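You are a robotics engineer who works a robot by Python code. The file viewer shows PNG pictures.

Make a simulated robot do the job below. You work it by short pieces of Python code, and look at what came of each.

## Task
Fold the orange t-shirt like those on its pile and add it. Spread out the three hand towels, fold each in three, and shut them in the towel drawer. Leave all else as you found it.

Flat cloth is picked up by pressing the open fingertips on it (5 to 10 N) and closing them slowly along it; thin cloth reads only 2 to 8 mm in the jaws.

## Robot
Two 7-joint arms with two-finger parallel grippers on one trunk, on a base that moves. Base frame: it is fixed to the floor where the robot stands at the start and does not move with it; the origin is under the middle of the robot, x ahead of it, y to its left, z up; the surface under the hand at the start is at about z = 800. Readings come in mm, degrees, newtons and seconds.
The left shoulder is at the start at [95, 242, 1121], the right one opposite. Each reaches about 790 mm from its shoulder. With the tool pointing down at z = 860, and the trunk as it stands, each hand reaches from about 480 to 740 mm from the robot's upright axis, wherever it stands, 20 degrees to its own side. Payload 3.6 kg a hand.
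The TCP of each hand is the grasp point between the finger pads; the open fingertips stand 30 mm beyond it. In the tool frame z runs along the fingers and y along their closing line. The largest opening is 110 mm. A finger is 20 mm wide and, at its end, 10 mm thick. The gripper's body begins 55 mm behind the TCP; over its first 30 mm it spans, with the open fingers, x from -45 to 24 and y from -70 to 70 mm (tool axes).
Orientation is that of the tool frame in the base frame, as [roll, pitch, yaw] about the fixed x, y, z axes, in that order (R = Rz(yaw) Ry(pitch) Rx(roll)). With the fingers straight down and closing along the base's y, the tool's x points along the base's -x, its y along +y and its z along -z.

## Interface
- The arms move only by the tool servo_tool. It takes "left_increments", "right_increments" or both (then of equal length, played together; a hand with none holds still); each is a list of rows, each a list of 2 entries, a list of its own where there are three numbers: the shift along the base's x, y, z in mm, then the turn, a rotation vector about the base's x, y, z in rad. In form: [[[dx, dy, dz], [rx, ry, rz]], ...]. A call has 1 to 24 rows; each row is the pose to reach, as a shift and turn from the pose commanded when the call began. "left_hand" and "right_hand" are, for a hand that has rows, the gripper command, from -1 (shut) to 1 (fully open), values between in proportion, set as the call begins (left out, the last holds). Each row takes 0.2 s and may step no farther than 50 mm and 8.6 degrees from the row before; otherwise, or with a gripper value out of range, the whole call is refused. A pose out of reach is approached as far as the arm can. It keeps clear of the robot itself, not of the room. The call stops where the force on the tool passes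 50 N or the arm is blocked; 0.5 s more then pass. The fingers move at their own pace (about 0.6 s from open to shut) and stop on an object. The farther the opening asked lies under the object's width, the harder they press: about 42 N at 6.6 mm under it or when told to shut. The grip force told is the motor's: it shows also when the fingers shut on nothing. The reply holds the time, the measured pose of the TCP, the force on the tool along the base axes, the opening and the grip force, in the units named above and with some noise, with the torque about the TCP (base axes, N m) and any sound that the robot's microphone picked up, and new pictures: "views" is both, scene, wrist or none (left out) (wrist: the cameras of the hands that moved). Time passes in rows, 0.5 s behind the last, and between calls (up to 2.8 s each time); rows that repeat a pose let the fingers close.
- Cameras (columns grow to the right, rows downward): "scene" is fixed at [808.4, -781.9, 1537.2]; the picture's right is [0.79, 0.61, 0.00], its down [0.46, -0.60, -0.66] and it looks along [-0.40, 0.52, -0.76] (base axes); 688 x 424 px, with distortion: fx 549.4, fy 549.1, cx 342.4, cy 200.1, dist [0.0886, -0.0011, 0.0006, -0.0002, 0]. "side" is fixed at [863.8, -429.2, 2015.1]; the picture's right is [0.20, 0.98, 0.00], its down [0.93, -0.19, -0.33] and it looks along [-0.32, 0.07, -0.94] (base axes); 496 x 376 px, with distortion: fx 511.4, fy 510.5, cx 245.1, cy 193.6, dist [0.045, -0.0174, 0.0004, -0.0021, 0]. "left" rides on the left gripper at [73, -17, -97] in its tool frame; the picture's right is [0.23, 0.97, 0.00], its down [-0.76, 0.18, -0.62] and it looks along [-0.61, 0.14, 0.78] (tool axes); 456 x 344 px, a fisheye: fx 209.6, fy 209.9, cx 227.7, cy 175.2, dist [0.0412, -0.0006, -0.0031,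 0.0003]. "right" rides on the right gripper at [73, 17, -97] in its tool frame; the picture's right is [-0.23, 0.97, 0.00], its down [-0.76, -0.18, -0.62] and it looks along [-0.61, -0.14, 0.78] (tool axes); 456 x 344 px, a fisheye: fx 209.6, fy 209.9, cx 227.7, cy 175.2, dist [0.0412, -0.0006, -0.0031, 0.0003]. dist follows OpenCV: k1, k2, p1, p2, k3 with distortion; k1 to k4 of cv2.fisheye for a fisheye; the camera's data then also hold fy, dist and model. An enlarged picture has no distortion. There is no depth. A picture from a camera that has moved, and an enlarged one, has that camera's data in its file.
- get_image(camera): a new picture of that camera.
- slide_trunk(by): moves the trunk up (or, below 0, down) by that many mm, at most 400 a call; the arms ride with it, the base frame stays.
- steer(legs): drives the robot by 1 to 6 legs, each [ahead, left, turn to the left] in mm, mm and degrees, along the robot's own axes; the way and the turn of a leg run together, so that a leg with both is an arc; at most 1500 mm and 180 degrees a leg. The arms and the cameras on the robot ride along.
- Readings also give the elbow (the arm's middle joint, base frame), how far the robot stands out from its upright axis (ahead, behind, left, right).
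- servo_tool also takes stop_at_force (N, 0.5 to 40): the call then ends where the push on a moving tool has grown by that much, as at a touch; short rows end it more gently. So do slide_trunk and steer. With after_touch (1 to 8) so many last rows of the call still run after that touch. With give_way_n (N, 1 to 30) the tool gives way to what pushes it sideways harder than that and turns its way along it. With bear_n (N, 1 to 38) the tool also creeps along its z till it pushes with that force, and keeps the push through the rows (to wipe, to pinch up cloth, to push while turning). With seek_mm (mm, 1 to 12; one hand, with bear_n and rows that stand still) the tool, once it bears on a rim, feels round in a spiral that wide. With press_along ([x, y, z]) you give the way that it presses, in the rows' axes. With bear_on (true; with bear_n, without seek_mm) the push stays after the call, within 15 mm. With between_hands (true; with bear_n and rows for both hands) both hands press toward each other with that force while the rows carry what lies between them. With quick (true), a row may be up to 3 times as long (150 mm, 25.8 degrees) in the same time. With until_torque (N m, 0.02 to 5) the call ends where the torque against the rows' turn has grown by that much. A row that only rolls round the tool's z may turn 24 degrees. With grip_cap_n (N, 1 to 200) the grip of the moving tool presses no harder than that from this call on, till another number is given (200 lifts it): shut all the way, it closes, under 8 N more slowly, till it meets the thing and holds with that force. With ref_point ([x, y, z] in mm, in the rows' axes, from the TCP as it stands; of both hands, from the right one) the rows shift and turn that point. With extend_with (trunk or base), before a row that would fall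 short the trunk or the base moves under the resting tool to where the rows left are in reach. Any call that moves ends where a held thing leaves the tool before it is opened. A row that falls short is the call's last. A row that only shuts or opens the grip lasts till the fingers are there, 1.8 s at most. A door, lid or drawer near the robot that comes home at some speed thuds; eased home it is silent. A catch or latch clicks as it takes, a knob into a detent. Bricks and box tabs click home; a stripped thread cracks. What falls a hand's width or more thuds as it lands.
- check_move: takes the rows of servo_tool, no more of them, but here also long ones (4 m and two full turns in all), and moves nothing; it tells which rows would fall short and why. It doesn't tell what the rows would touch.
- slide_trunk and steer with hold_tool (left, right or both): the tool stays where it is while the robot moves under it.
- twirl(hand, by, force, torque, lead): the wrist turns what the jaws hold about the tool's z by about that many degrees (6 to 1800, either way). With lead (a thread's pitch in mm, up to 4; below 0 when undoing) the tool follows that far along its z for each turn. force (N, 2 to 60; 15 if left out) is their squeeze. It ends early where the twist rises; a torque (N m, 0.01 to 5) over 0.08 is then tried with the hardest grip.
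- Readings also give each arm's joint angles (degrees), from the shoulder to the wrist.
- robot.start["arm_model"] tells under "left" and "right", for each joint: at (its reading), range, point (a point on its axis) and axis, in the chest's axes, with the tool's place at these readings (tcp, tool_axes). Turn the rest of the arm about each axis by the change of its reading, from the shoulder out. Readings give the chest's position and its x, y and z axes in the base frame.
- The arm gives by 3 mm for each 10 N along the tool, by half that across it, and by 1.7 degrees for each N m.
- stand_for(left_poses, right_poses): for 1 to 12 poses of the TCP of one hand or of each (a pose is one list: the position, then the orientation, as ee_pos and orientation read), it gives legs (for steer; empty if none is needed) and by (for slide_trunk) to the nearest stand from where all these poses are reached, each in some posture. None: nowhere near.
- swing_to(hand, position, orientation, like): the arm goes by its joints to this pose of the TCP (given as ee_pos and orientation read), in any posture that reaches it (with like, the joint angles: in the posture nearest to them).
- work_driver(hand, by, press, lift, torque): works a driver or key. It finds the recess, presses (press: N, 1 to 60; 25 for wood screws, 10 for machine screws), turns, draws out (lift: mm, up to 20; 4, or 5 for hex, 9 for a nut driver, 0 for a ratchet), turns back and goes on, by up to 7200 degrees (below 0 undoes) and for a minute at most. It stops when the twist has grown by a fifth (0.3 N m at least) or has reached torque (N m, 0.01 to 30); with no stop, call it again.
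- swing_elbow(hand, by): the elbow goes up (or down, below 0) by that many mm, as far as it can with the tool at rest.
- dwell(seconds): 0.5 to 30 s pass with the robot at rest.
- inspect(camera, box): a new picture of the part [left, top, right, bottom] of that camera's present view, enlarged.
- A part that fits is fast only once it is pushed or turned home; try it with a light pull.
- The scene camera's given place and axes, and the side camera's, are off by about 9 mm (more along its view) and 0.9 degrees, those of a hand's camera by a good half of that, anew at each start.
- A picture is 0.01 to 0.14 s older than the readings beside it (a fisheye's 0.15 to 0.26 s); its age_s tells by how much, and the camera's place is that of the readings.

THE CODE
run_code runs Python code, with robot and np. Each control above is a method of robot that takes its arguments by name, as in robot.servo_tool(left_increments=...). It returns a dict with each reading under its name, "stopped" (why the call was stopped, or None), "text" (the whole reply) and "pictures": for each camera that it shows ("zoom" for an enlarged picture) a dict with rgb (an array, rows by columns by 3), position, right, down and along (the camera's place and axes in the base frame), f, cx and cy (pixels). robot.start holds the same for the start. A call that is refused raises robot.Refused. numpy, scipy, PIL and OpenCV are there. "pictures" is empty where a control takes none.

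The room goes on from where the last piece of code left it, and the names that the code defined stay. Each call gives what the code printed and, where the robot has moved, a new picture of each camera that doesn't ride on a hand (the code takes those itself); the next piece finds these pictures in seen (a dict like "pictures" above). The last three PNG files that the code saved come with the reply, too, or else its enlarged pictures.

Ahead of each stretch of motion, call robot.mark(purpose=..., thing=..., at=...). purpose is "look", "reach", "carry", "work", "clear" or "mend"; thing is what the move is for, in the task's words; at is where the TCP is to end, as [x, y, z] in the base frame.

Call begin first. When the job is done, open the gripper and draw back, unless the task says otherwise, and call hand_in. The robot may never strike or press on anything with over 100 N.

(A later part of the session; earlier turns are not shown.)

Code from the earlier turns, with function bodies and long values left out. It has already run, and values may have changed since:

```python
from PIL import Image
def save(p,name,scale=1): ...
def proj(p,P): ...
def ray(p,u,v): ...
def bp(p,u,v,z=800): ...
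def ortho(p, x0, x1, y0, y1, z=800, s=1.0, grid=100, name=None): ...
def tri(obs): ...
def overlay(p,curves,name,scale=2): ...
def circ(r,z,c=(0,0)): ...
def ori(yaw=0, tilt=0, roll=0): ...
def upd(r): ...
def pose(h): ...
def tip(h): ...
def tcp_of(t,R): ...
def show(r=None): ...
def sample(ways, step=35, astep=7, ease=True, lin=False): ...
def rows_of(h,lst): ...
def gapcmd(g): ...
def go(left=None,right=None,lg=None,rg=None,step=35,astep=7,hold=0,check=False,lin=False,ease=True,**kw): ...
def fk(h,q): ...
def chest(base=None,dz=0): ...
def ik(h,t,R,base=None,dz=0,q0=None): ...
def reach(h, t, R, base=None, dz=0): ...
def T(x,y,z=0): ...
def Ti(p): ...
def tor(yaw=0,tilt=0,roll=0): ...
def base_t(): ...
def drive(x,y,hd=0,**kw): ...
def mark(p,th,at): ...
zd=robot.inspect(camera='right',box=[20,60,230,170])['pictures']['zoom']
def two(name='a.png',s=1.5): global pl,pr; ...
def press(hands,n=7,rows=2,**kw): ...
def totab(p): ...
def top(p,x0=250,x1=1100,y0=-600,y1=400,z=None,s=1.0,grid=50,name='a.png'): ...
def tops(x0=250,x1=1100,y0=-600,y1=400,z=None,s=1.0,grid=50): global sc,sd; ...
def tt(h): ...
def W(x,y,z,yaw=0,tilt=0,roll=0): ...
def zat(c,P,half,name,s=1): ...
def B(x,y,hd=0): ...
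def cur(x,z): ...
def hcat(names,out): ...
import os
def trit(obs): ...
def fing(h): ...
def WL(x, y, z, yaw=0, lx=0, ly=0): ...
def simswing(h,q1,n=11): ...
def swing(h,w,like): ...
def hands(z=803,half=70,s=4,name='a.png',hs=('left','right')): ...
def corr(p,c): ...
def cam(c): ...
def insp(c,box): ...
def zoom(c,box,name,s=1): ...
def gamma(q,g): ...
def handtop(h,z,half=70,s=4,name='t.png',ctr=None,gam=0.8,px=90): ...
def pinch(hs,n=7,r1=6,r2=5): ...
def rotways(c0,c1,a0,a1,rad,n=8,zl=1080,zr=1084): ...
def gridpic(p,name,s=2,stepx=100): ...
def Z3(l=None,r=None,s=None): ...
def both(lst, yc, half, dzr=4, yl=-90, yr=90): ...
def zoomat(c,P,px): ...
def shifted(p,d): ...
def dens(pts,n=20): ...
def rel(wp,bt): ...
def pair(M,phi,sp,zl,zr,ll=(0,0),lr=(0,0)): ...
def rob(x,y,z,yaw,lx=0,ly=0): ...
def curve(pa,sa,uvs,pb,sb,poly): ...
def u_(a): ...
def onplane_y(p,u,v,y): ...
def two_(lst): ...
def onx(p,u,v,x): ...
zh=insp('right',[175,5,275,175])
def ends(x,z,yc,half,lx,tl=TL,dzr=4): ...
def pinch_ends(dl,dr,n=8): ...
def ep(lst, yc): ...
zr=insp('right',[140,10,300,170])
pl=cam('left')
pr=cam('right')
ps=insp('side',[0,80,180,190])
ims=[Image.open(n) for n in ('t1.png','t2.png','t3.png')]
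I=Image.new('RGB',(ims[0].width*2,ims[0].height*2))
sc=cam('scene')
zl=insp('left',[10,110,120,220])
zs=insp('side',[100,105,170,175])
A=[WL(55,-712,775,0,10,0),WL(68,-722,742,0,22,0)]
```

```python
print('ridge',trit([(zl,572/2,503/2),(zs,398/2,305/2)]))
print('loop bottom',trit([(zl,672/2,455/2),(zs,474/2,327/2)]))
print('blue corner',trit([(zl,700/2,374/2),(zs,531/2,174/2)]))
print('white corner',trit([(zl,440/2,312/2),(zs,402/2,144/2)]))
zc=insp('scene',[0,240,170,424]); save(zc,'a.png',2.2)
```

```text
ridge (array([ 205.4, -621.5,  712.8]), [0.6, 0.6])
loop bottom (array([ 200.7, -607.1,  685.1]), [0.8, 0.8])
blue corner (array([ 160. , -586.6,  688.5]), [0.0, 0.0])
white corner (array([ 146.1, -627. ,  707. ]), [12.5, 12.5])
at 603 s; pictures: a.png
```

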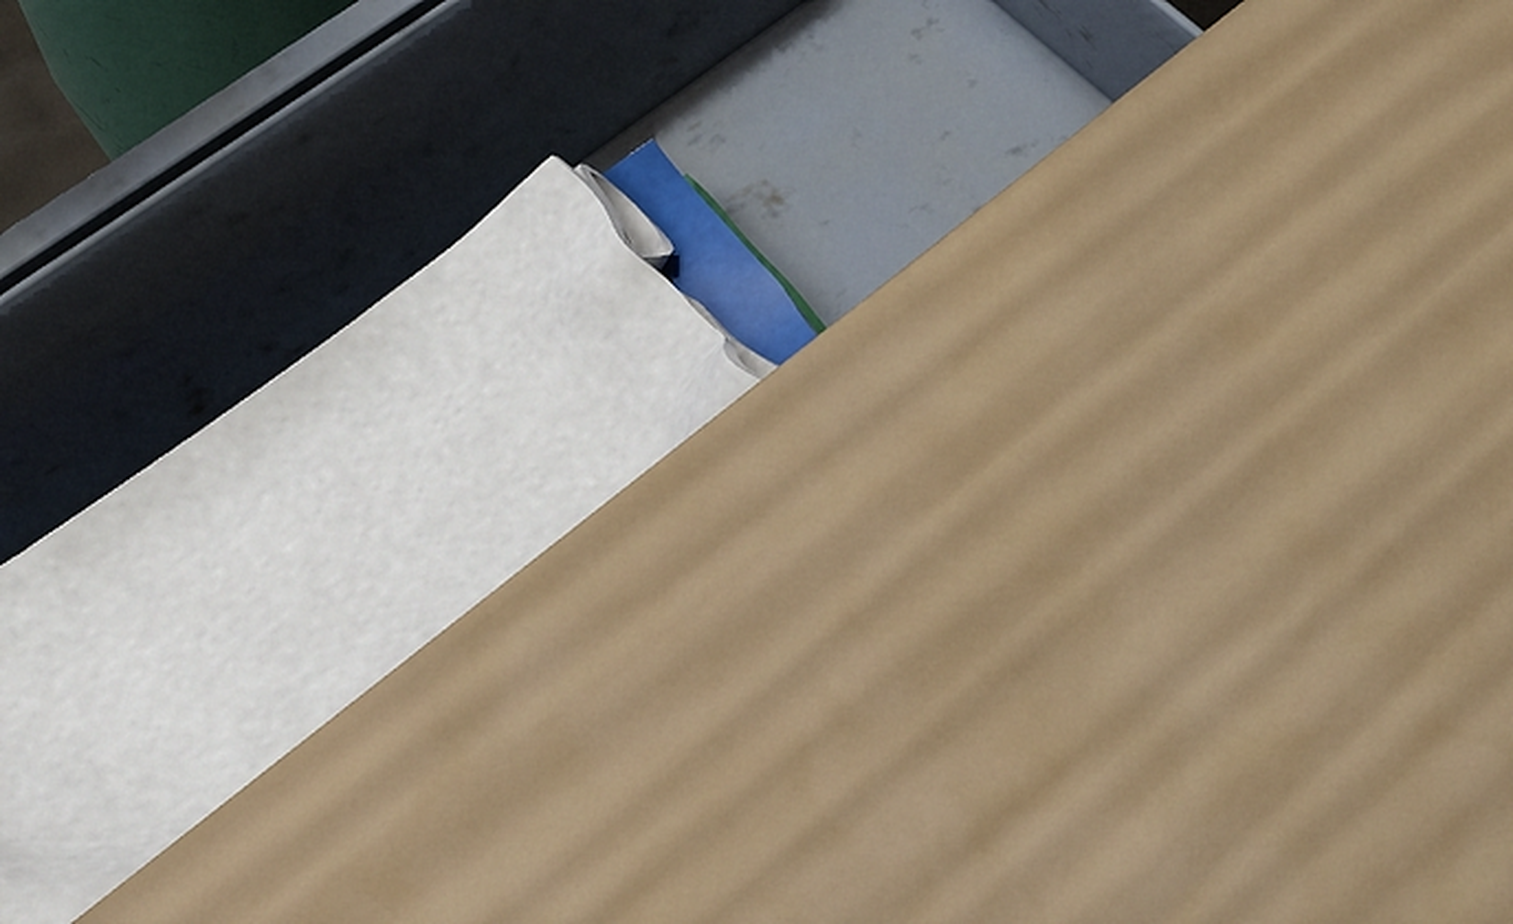

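```python
mark('reach','towel drawer',T(70,-722,742))
r=go(right=[WL(55,-712,775,0,10,0),WL(70,-722,742,0,22,0)],rg=10,step=22); show()
mark('work','towel drawer',T(328,-722,742))
r=go(right=[WL(92,-722,742,0,22.5,0)],step=6,lin=True); show()
r=go(right=[WL(200,-722,742,0,26,0),WL(305,-722,742,0,29,0)],step=16,lin=True); show(); print(tt('right'))
two('a.png')
```

```text
t 604.1 stopped None base [-339.8, -501.6, -2.9] chest [-262.6, -506.3, 1125.1]
  left tip [  30.4 -382.5  806.5] ori [-178.0, -0.2, 177.8] F [-0.7, -0.4, 0.0] gap 62.3 0.1 q [76, 43, -83, 132, 106, -113, 125] elb [5, -87, 1017]
  right tip [  38.5 -724.5  741.9] ori [-179.8, 21.8, 177.8] F [-1.0, -1.4, 1.0] gap 10.1 0.1 q [53, 55, -80, 137, 60, -102, 112] elb [-133, -995, 972]
t 605.4 stopped None base [-339.8, -501.6, -2.9] chest [-262.6, -506.1, 1125.0]
  left tip [  30.2 -382.5  806.6] ori [-178.0, -0.2, 177.8] F [-0.6, -0.6, 0.1] gap 62.3 0.1 q [76, 43, -83, 132, 106, -113, 125] elb [5, -87, 1017]
  right tip [  59.7 -725.2  742.3] ori [179.9, 22.3, 177.6] F [-4.7, -1.4, -0.5] gap 10.1 0.3 q [54, 54, -78, 133, 60, -100, 109] elb [-126, -991, 972]
t 608.9 stopped None base [-339.8, -501.6, -2.9] chest [-262.5, -506.1, 1125.3]
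  left tip [  30.3 -382.5  806.6] ori [-178.0, -0.2, 177.8] F [-0.5, -0.2, 0.0] gap 62.3 0.1 q [76, 43, -83, 132, 106, -112, 125] elb [4, -87, 1017]
  right tip [ 274.7 -734.3  741.7] ori [179.8, 29.0, 177.3] F [-5.2, -1.9, -1.2] gap 10.1 0.1 q [66, 36, -72, 90, 60, -80, 78] elb [-45, -923, 970]
[ 305.87053905 -721.86516264  741.66156864]
at 609 s; pictures: scene, side, a.png
```

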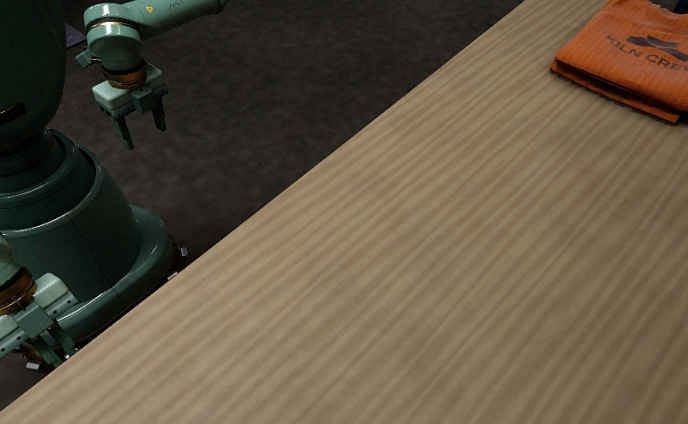

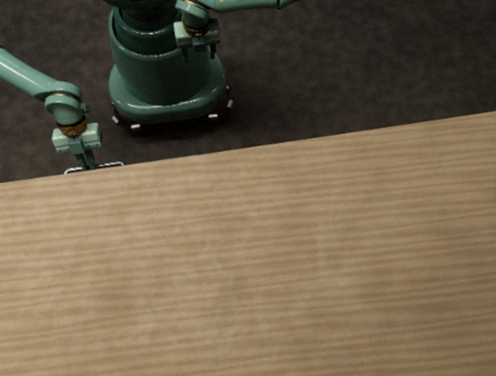

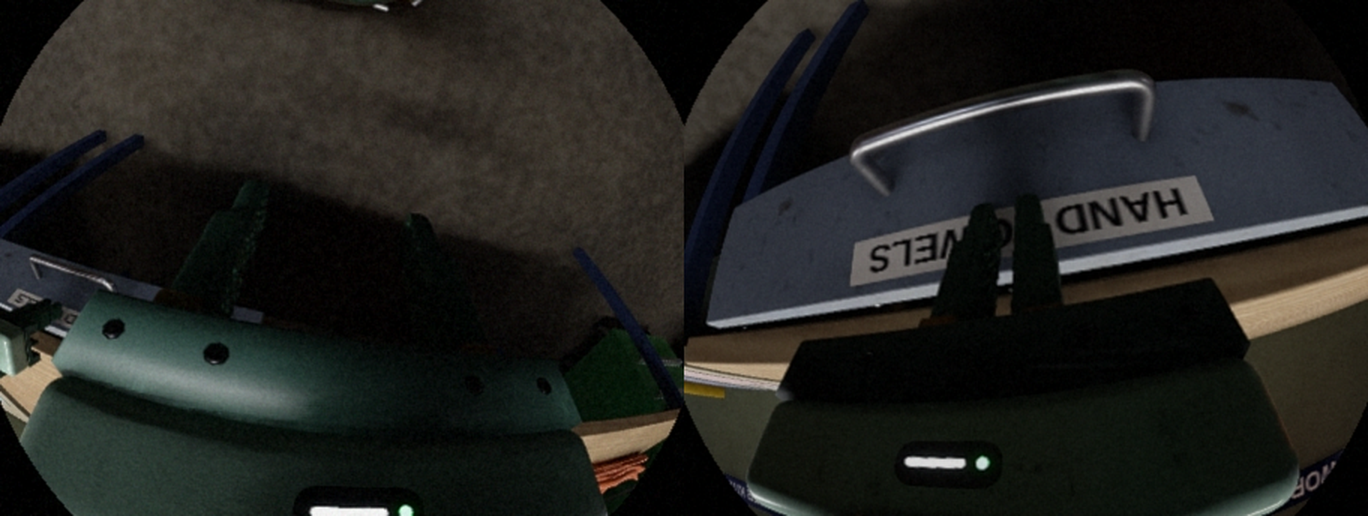

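```python
r=go(right=[WL(342,-722,742,0,30,0)],step=3,lin=True,ease=False,stop_at_force=7); show(); print(tt('right')); print(r['text'])
two('a.png')
```

```text
STOPPED stopped in row 8 (right hand): the force on the tool changed by as much as was asked; the commanded pose now lies on the row's line, as far along as the tool got
t 611.0 stopped stopped in row 8 (right hand): the force on the tool changed by as much as was asked; the commanded pose now lies on the row's line, as far along as the tool got base [-339.7, -501.6, -2.9] chest [-262.8, -506.1, 1125.3]
  left tip [  30.  -382.6  806.6] ori [-178.0, -0.2, 177.8] F [-0.7, -0.5, 0.4] gap 62.3 0.1 q [76, 43, -83, 132, 106, -112, 125] elb [4, -87, 1017]
  right tip [ 292.3 -735.1  742.1] ori [180.0, 29.7, 177.5] F [-6.7, -1.9, 0.0] gap 10.1 0.1 q [66, 34, -71, 86, 60, -78, 75] elb [-37, -914, 971]
[ 323.50815918 -721.97912776  742.14105457]
t: 611.0
left_ee_pos: [30.1, -381.6, 836.6]
left_orientation: [-178.0, -0.2, 177.8]
left_wrist_force: [-0.7, -0.5, 0.4]
left_wrist_torque: [0.08, -0.11, 0.01]
left_finger_gap: 62.3
left_finger_force: 0.1
left_joint angles: [76.2, 43.0, -83.3, 131.9, 105.7, -112.5, 124.8]
left_elbow: [4.0, -86.9, 1017.1]
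right_ee_pos: [277.5, -734.5, 768.2]
right_orientation: [180.0, 29.7, 177.5]
right_wrist_force: [-6.7, -1.9, 0.0]
right_wrist_torque: [0.18, 0.02, 0.05]
right_finger_gap: 10.1
right_finger_force: 0.1
right_joint angles: [66.5, 34.3, -71.2, 85.9, 60.2, -78.1, 75.3]
right_elbow: [-36.9, -914.0, 971.1]
right joints allow a turn about the tool's z of: [150.0, -270.0]
trunk travel left (down, up): [-239.0, 524.0]
robot x, y, heading: [-339.7, -501.6, -2.9]
stands out: [650.0, 290.0, 500.0, 470.0]
chest position: [-262.8, -506.1, 1125.3]
chest axes: [[0.9767, -0.0534, -0.208], [0.0546, 0.9985, 0.0001], [0.2077, -0.0115, 0.9781]]
heard: thud
stopped in row 8 (right hand): the force on the tool changed by as much as was asked; the commanded pose now lies on the row's line, as far along as the tool got
at 611 s; pictures: scene, side, a.png
```

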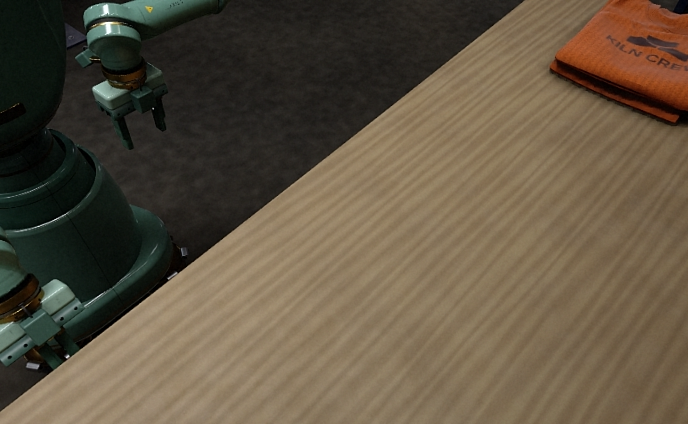

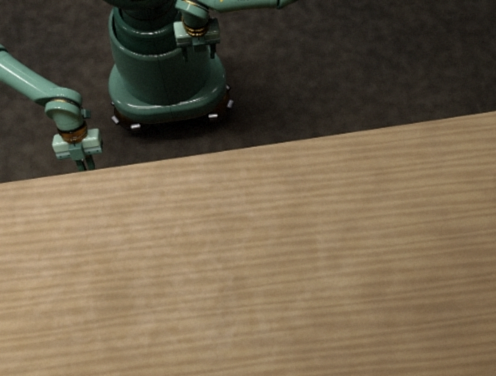

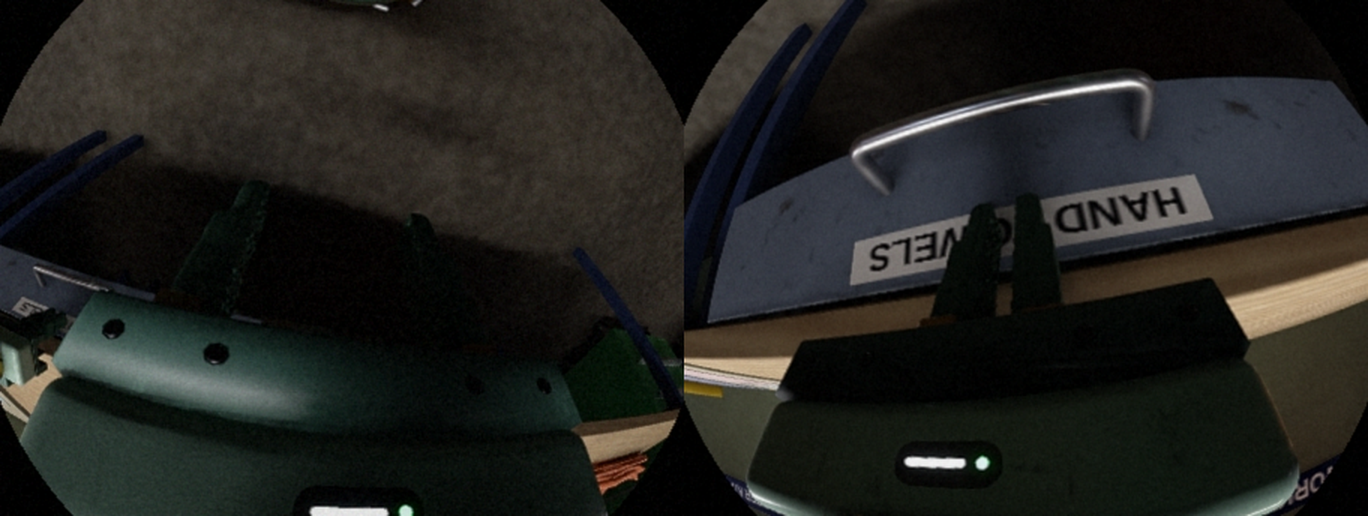

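```python
mark('clear','towel drawer',T(170,-722,790))
r=go(right=[WL(270,-722,750,0,28,0),WL(170,-722,790,0,20,0)],rg=80,step=30); show()
two('a.png')
save(gamma(cam('right'),0.7),'b.png',2.5)
```

```text
t 612.9 stopped None base [-339.8, -501.6, -2.9] chest [-262.2, -506.1, 1124.7]
  left tip [  30.3 -382.5  806.3] ori [-178.0, -0.2, 177.8] F [-1.0, -0.5, 0.2] gap 62.3 0.0 q [76, 43, -83, 132, 106, -113, 125] elb [5, -87, 1017]
  right tip [ 139.8 -727.6  790. ] ori [179.9, 20.3, 177.7] F [-0.8, -1.2, 0.4] gap 80.3 0.0 q [66, 49, -73, 122, 78, -102, 100] elb [-81, -976, 996]
at 613 s; pictures: scene, side, a.png, b.png
```

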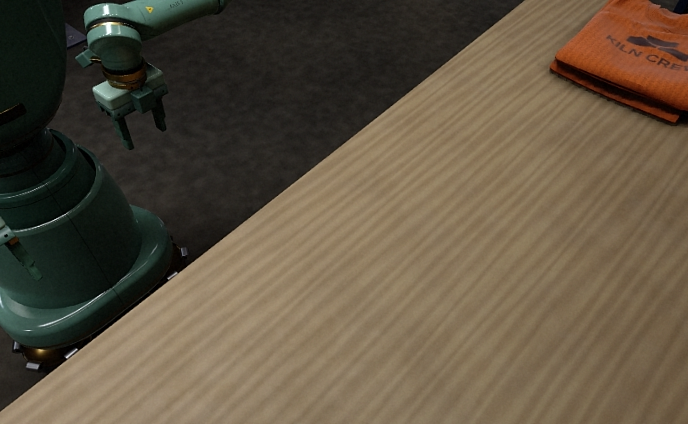

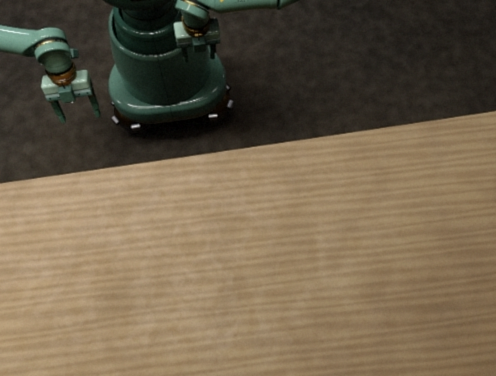

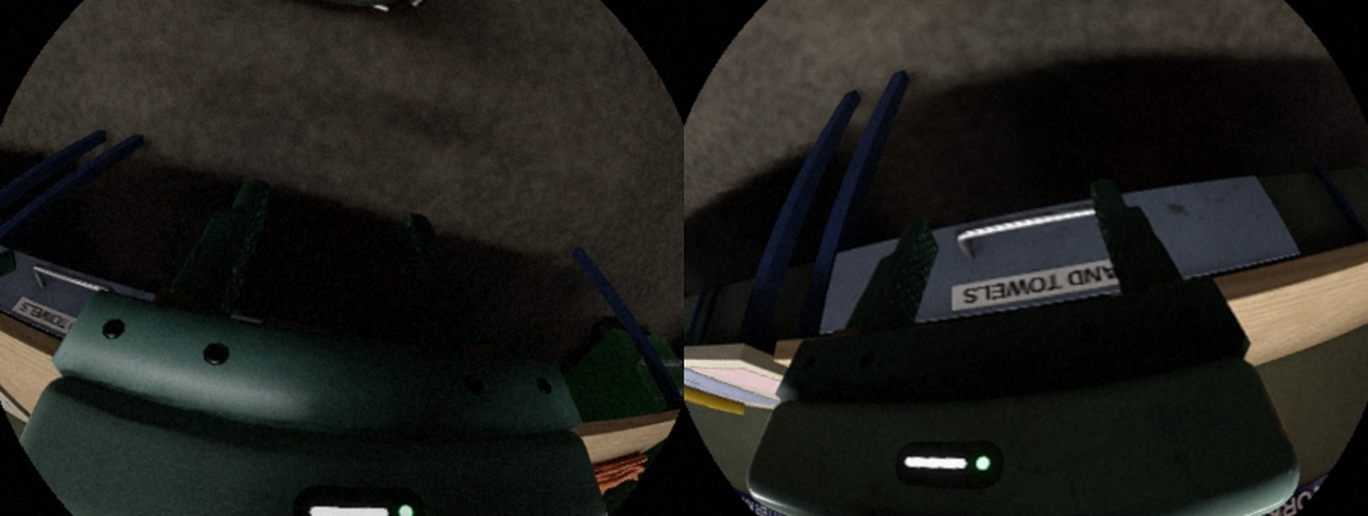

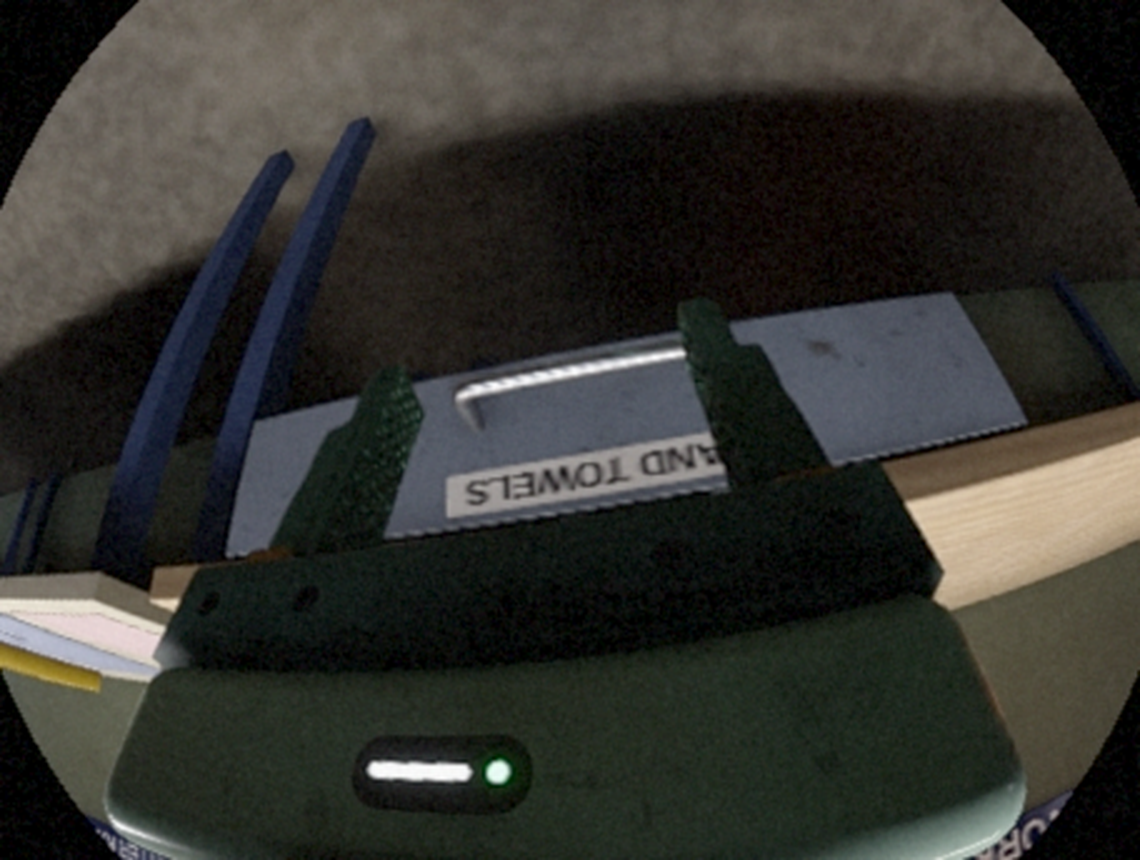

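```python
zr=insp('right',[160,110,290,240]); save(gamma(zr,0.8),'a.png',2)
zl=insp('left',[0,150,90,240]); save(gamma(zl,0.7),'b.png',2)
zoom('scene',[520,0,688,140],'c.png',1.8)
for k,v in list(globals().items()):
    if isinstance(v,dict) and 'rgb' in v and 'position' in v: print(k,v['rgb'].shape,Ti(v['position']).round())
```

```text
z2 (375, 496, 3) [ 881. -392. 2015.]
Z (420, 688, 3) [ 841. -747. 1537.]
Z2 (456, 456, 3) [ 340.  -59. 1123.]
zs (375, 496, 3) [ 881. -392. 2015.]
zc (420, 688, 3) [ 841. -747. 1537.]
q (456, 456, 3) [ 706. -463.  954.]
sd (376, 496, 3) [ 881. -392. 2015.]
sc (424, 688, 3) [ 841. -747. 1537.]
lf (344, 456, 3) [ 340.  -59. 1123.]
dr0 (344, 456, 3) [ 204. -514. 1011.]
zd (456, 456, 3) [ 204. -514. 1011.]
pl (344, 456, 3) [ -22. -391.  930.]
pr (344, 456, 3) [  61. -698.  884.]
a (456, 456, 3) [355.  23. 925.]
b (456, 456, 3) [ 348. -362.  931.]
z1 (375, 496, 3) [ 881. -392. 2015.]
za (456, 456, 3) [ 442. -312.  924.]
zb (456, 456, 3) [ 443. -704.  928.]
pl0 (344, 456, 3) [371. 148. 938.]
zl (456, 456, 3) [ -22. -391.  930.]
zr (456, 456, 3) [  61. -698.  884.]
plA (344, 456, 3) [ 662.  429. 1203.]
prA (344, 456, 3) [ 360.  265. 1210.]
p (456, 456, 3) [ 204. -514. 1011.]
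zB (456, 456, 3) [ 683. -435. 1124.]
zG (456, 456, 3) [ 360. -569. 1126.]
plB (344, 456, 3) [ 683. -435. 1124.]
prB (344, 456, 3) [ 360. -569. 1126.]
ps (375, 496, 3) [ 881. -392. 2015.]
pc (424, 688, 3) [ 841. -747. 1537.]
zs2 (375, 496, 3) [ 874. -385. 2015.]
zg (375, 496, 3) [ 881. -392. 2015.]
c (375, 496, 3) [ 881. -392. 2015.]
hp0 (344, 456, 3) [ 359. -700.  969.]
hz0 (456, 456, 3) [ 359. -700.  969.]
hz1 (456, 456, 3) [ 354. -698.  932.]
zh (456, 456, 3) [ 110. -787.  769.]
at 613 s; pictures: a.png, b.png, c.png
```

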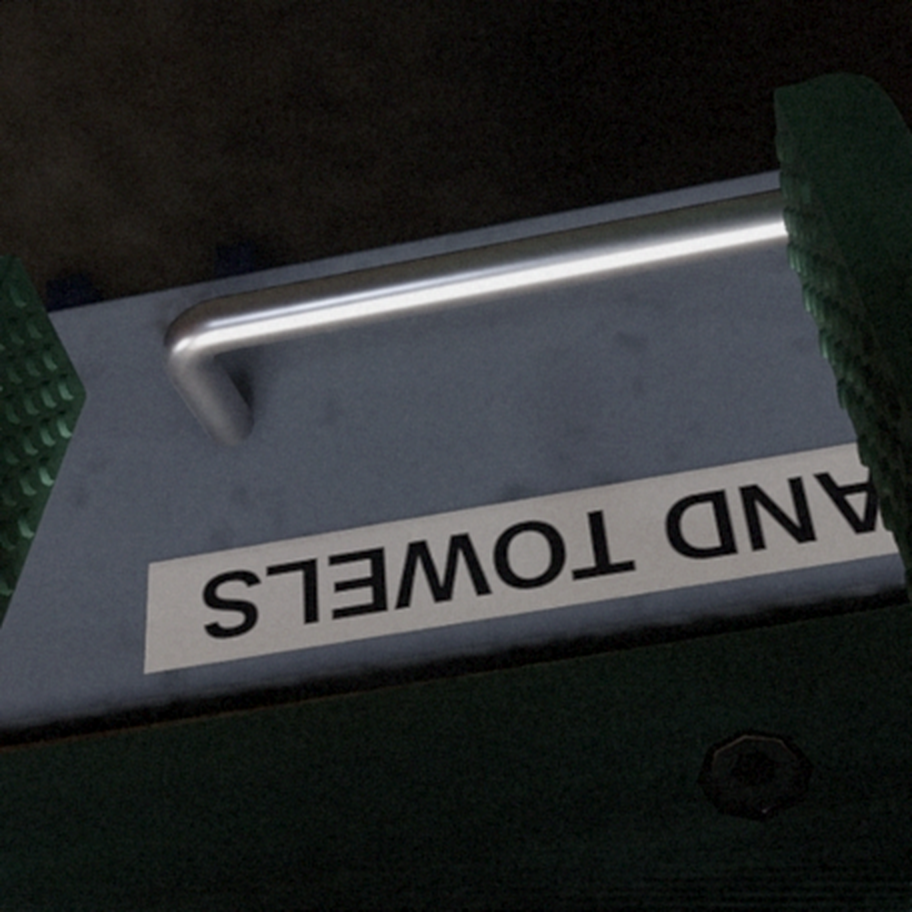

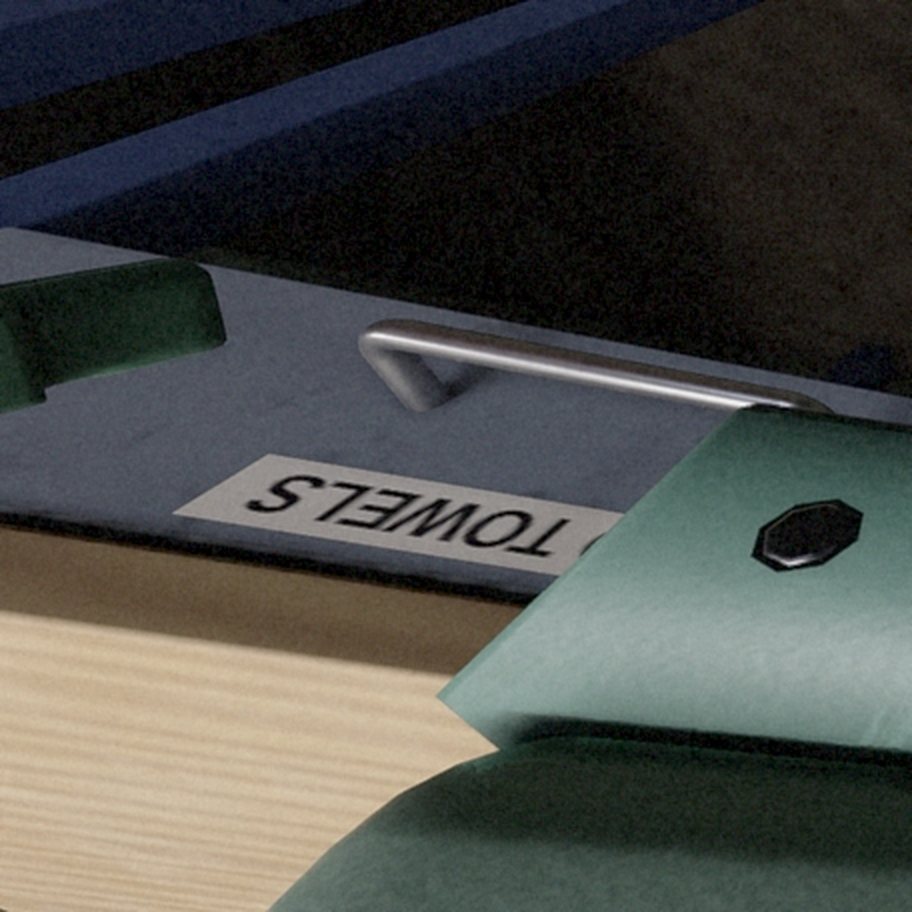

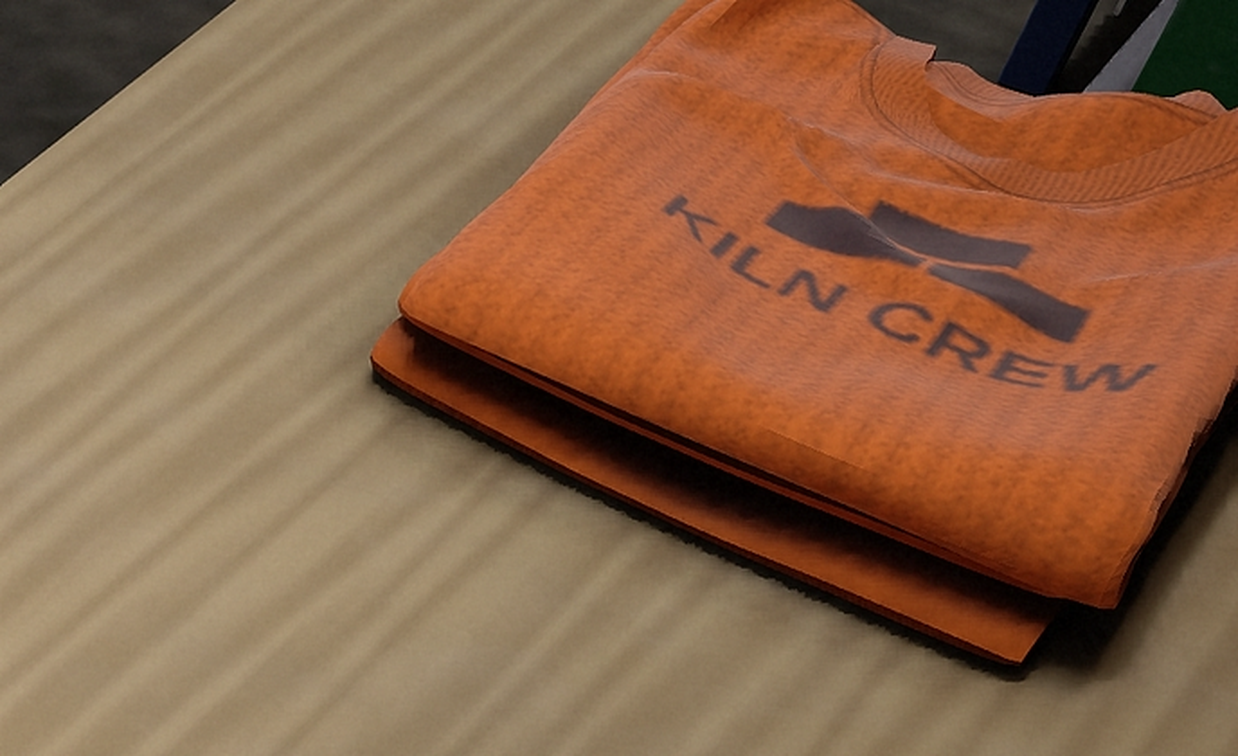

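```python
print('label corner low',trit([(zr,149/2,563/2),(zl,269/2,454/2)]))
print('label corner up',trit([(zr,144/2,673/2),(zl,173/2,513/2)]))
print('handle bend',trit([(zr,192/2,330/2),(zl,377/2,337/2)]))
print('bar x at z 696.5',Ti(bp(zr,500/2,275/2,696.5)).round(1))
save(gamma(zh,0.8),'a.png',1.5); save(gamma(zd,0.8),'b.png',1.5)
```

```text
label corner low (array([ 334. , -823. ,  722.2]), [3.9, 3.9])
label corner up (array([ 333.3, -822.4,  750.8]), [3.9, 3.9])
handle bend (array([ 294.5, -797.2,  688.7]), [2.6, 2.6])
bar x at z 696.5 [ 291.4 -725.6  696.5]
at 613 s; pictures: a.png, b.png
```

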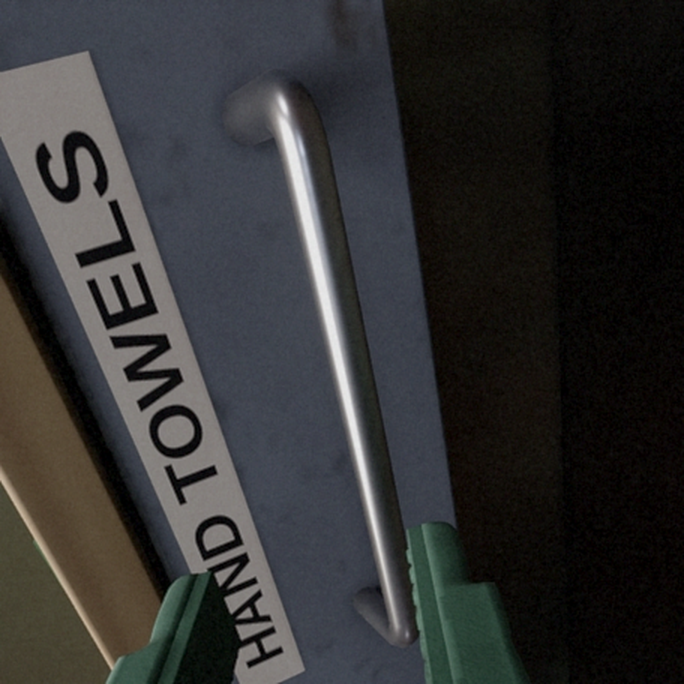

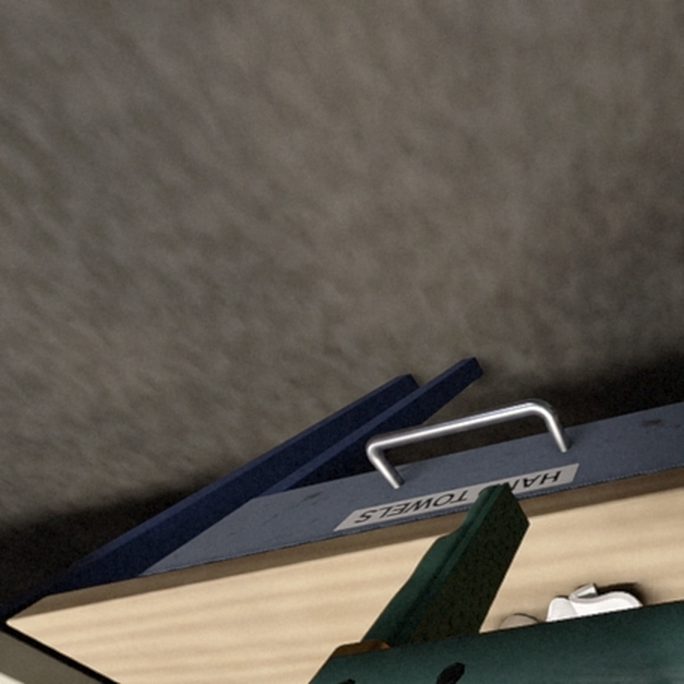

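```python
print('before: label low',trit([(zh,88/1.5,52/1.5),(zd,353/1.5,511/1.5)]))
print('before: handle bend',trit([(zh,285/1.5,97/1.5),(zd,374/1.5,447/1.5)]))
# where, on the front's plane, the table's lower edge hides it: before (zd) and now (zl, zr)
print('zd label up on x=335',onx(zd,333/1.5,531/1.5,335).round(1),'table lower edge',onx(zd,333/1.5,539/1.5,335).round(1))
print('zd label low on x=335',onx(zd,353/1.5,511/1.5,335).round(1))
print('zh label low',onx(zh,88/1.5,52/1.5,335).round(1),'table lower edge',onx(zh,0/1.5,235/1.5,335).round(1))
print('now zr label low/up',onx(zr,149/2,563/2,335).round(1),onx(zr,144/2,673/2,335).round(1),'table lower edge',onx(zr,140/2,727/2,335).round(1))
print('now zl label low/up',onx(zl,269/2,454/2,335).round(1),onx(zl,173/2,513/2,335).round(1),'table lower edge',onx(zl,130/2,546/2,335).round(1))
z_=insp('right',[350,110,450,210]); save(gamma(z_,0.7),'a.png',2)
I=Image.fromarray(gamma(zd,0.8)['rgb'].astype(np.uint8)).crop((80,290,300,400)).resize((1320,660),Image.LANCZOS); I.save('b.png')
```

```text
before: label low (array([ 334.6, -822.2,  732.4]), [1.7, 1.7])
before: handle bend (array([ 299.4, -800.8,  696.9]), [0.6, 0.6])
zd label up on x=335 [ 335.  -822.6  760.2] table lower edge [ 335.  -812.9  772.7]
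zd label low on x=335 [ 335.  -824.3  732.7]
zh label low [ 335.  -821.2  731. ] table lower edge [ 335.  -792.5  768.4]
now zr label low/up [ 335.  -822.6  726.1] [ 335.  -822.7  754.3] table lower edge [ 335.  -823.   767.2]
now zl label low/up [ 335.  -826.4  717. ] [ 335.  -826.2  745.6] table lower edge [ 335.  -823.5  759.4]
at 613 s; pictures: a.png, b.png
```

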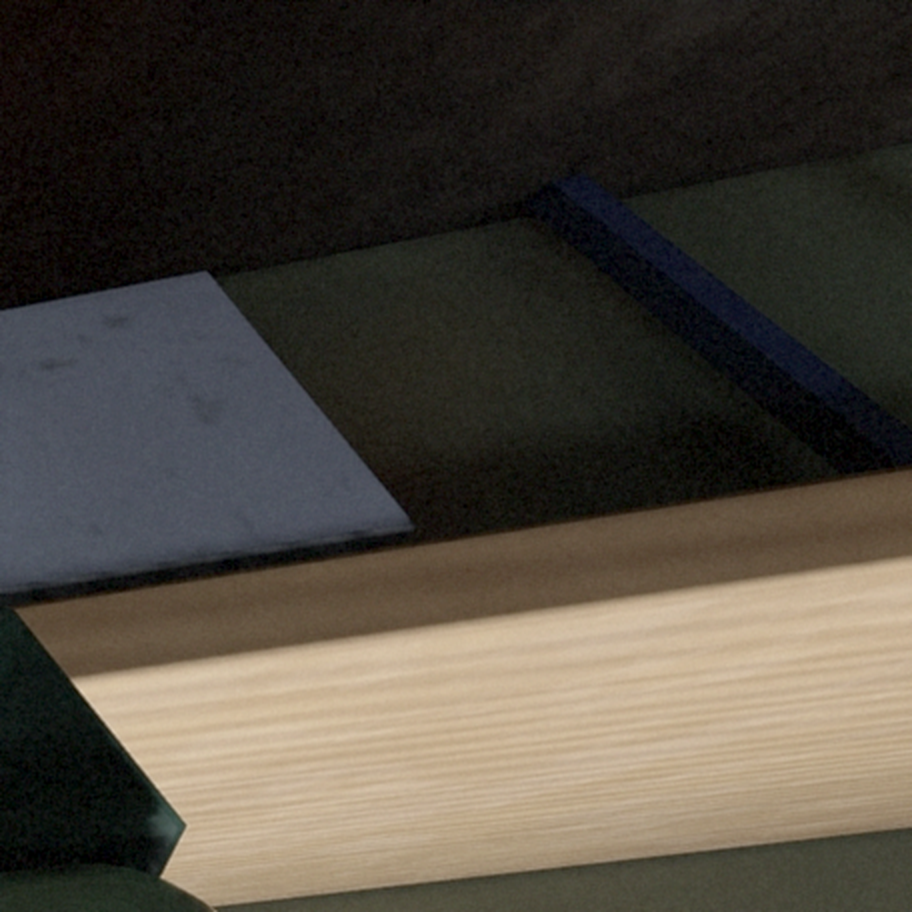

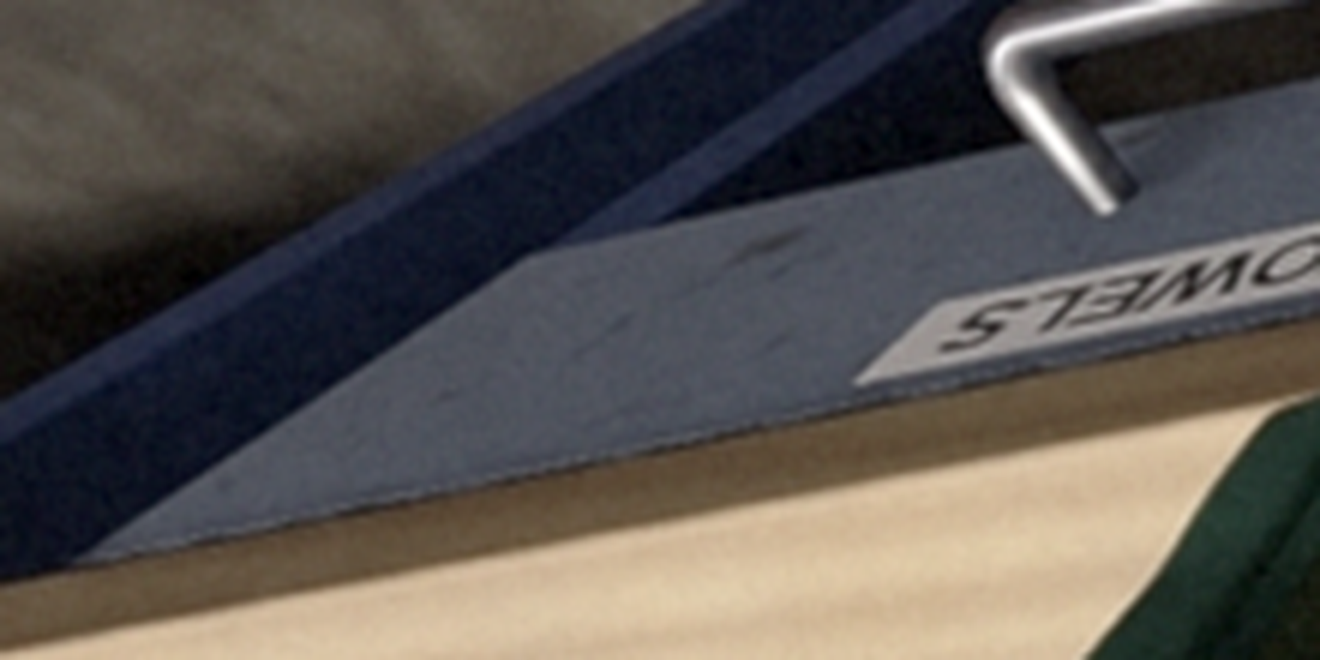

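Request:
hand_in()

```text
Handed in.
```

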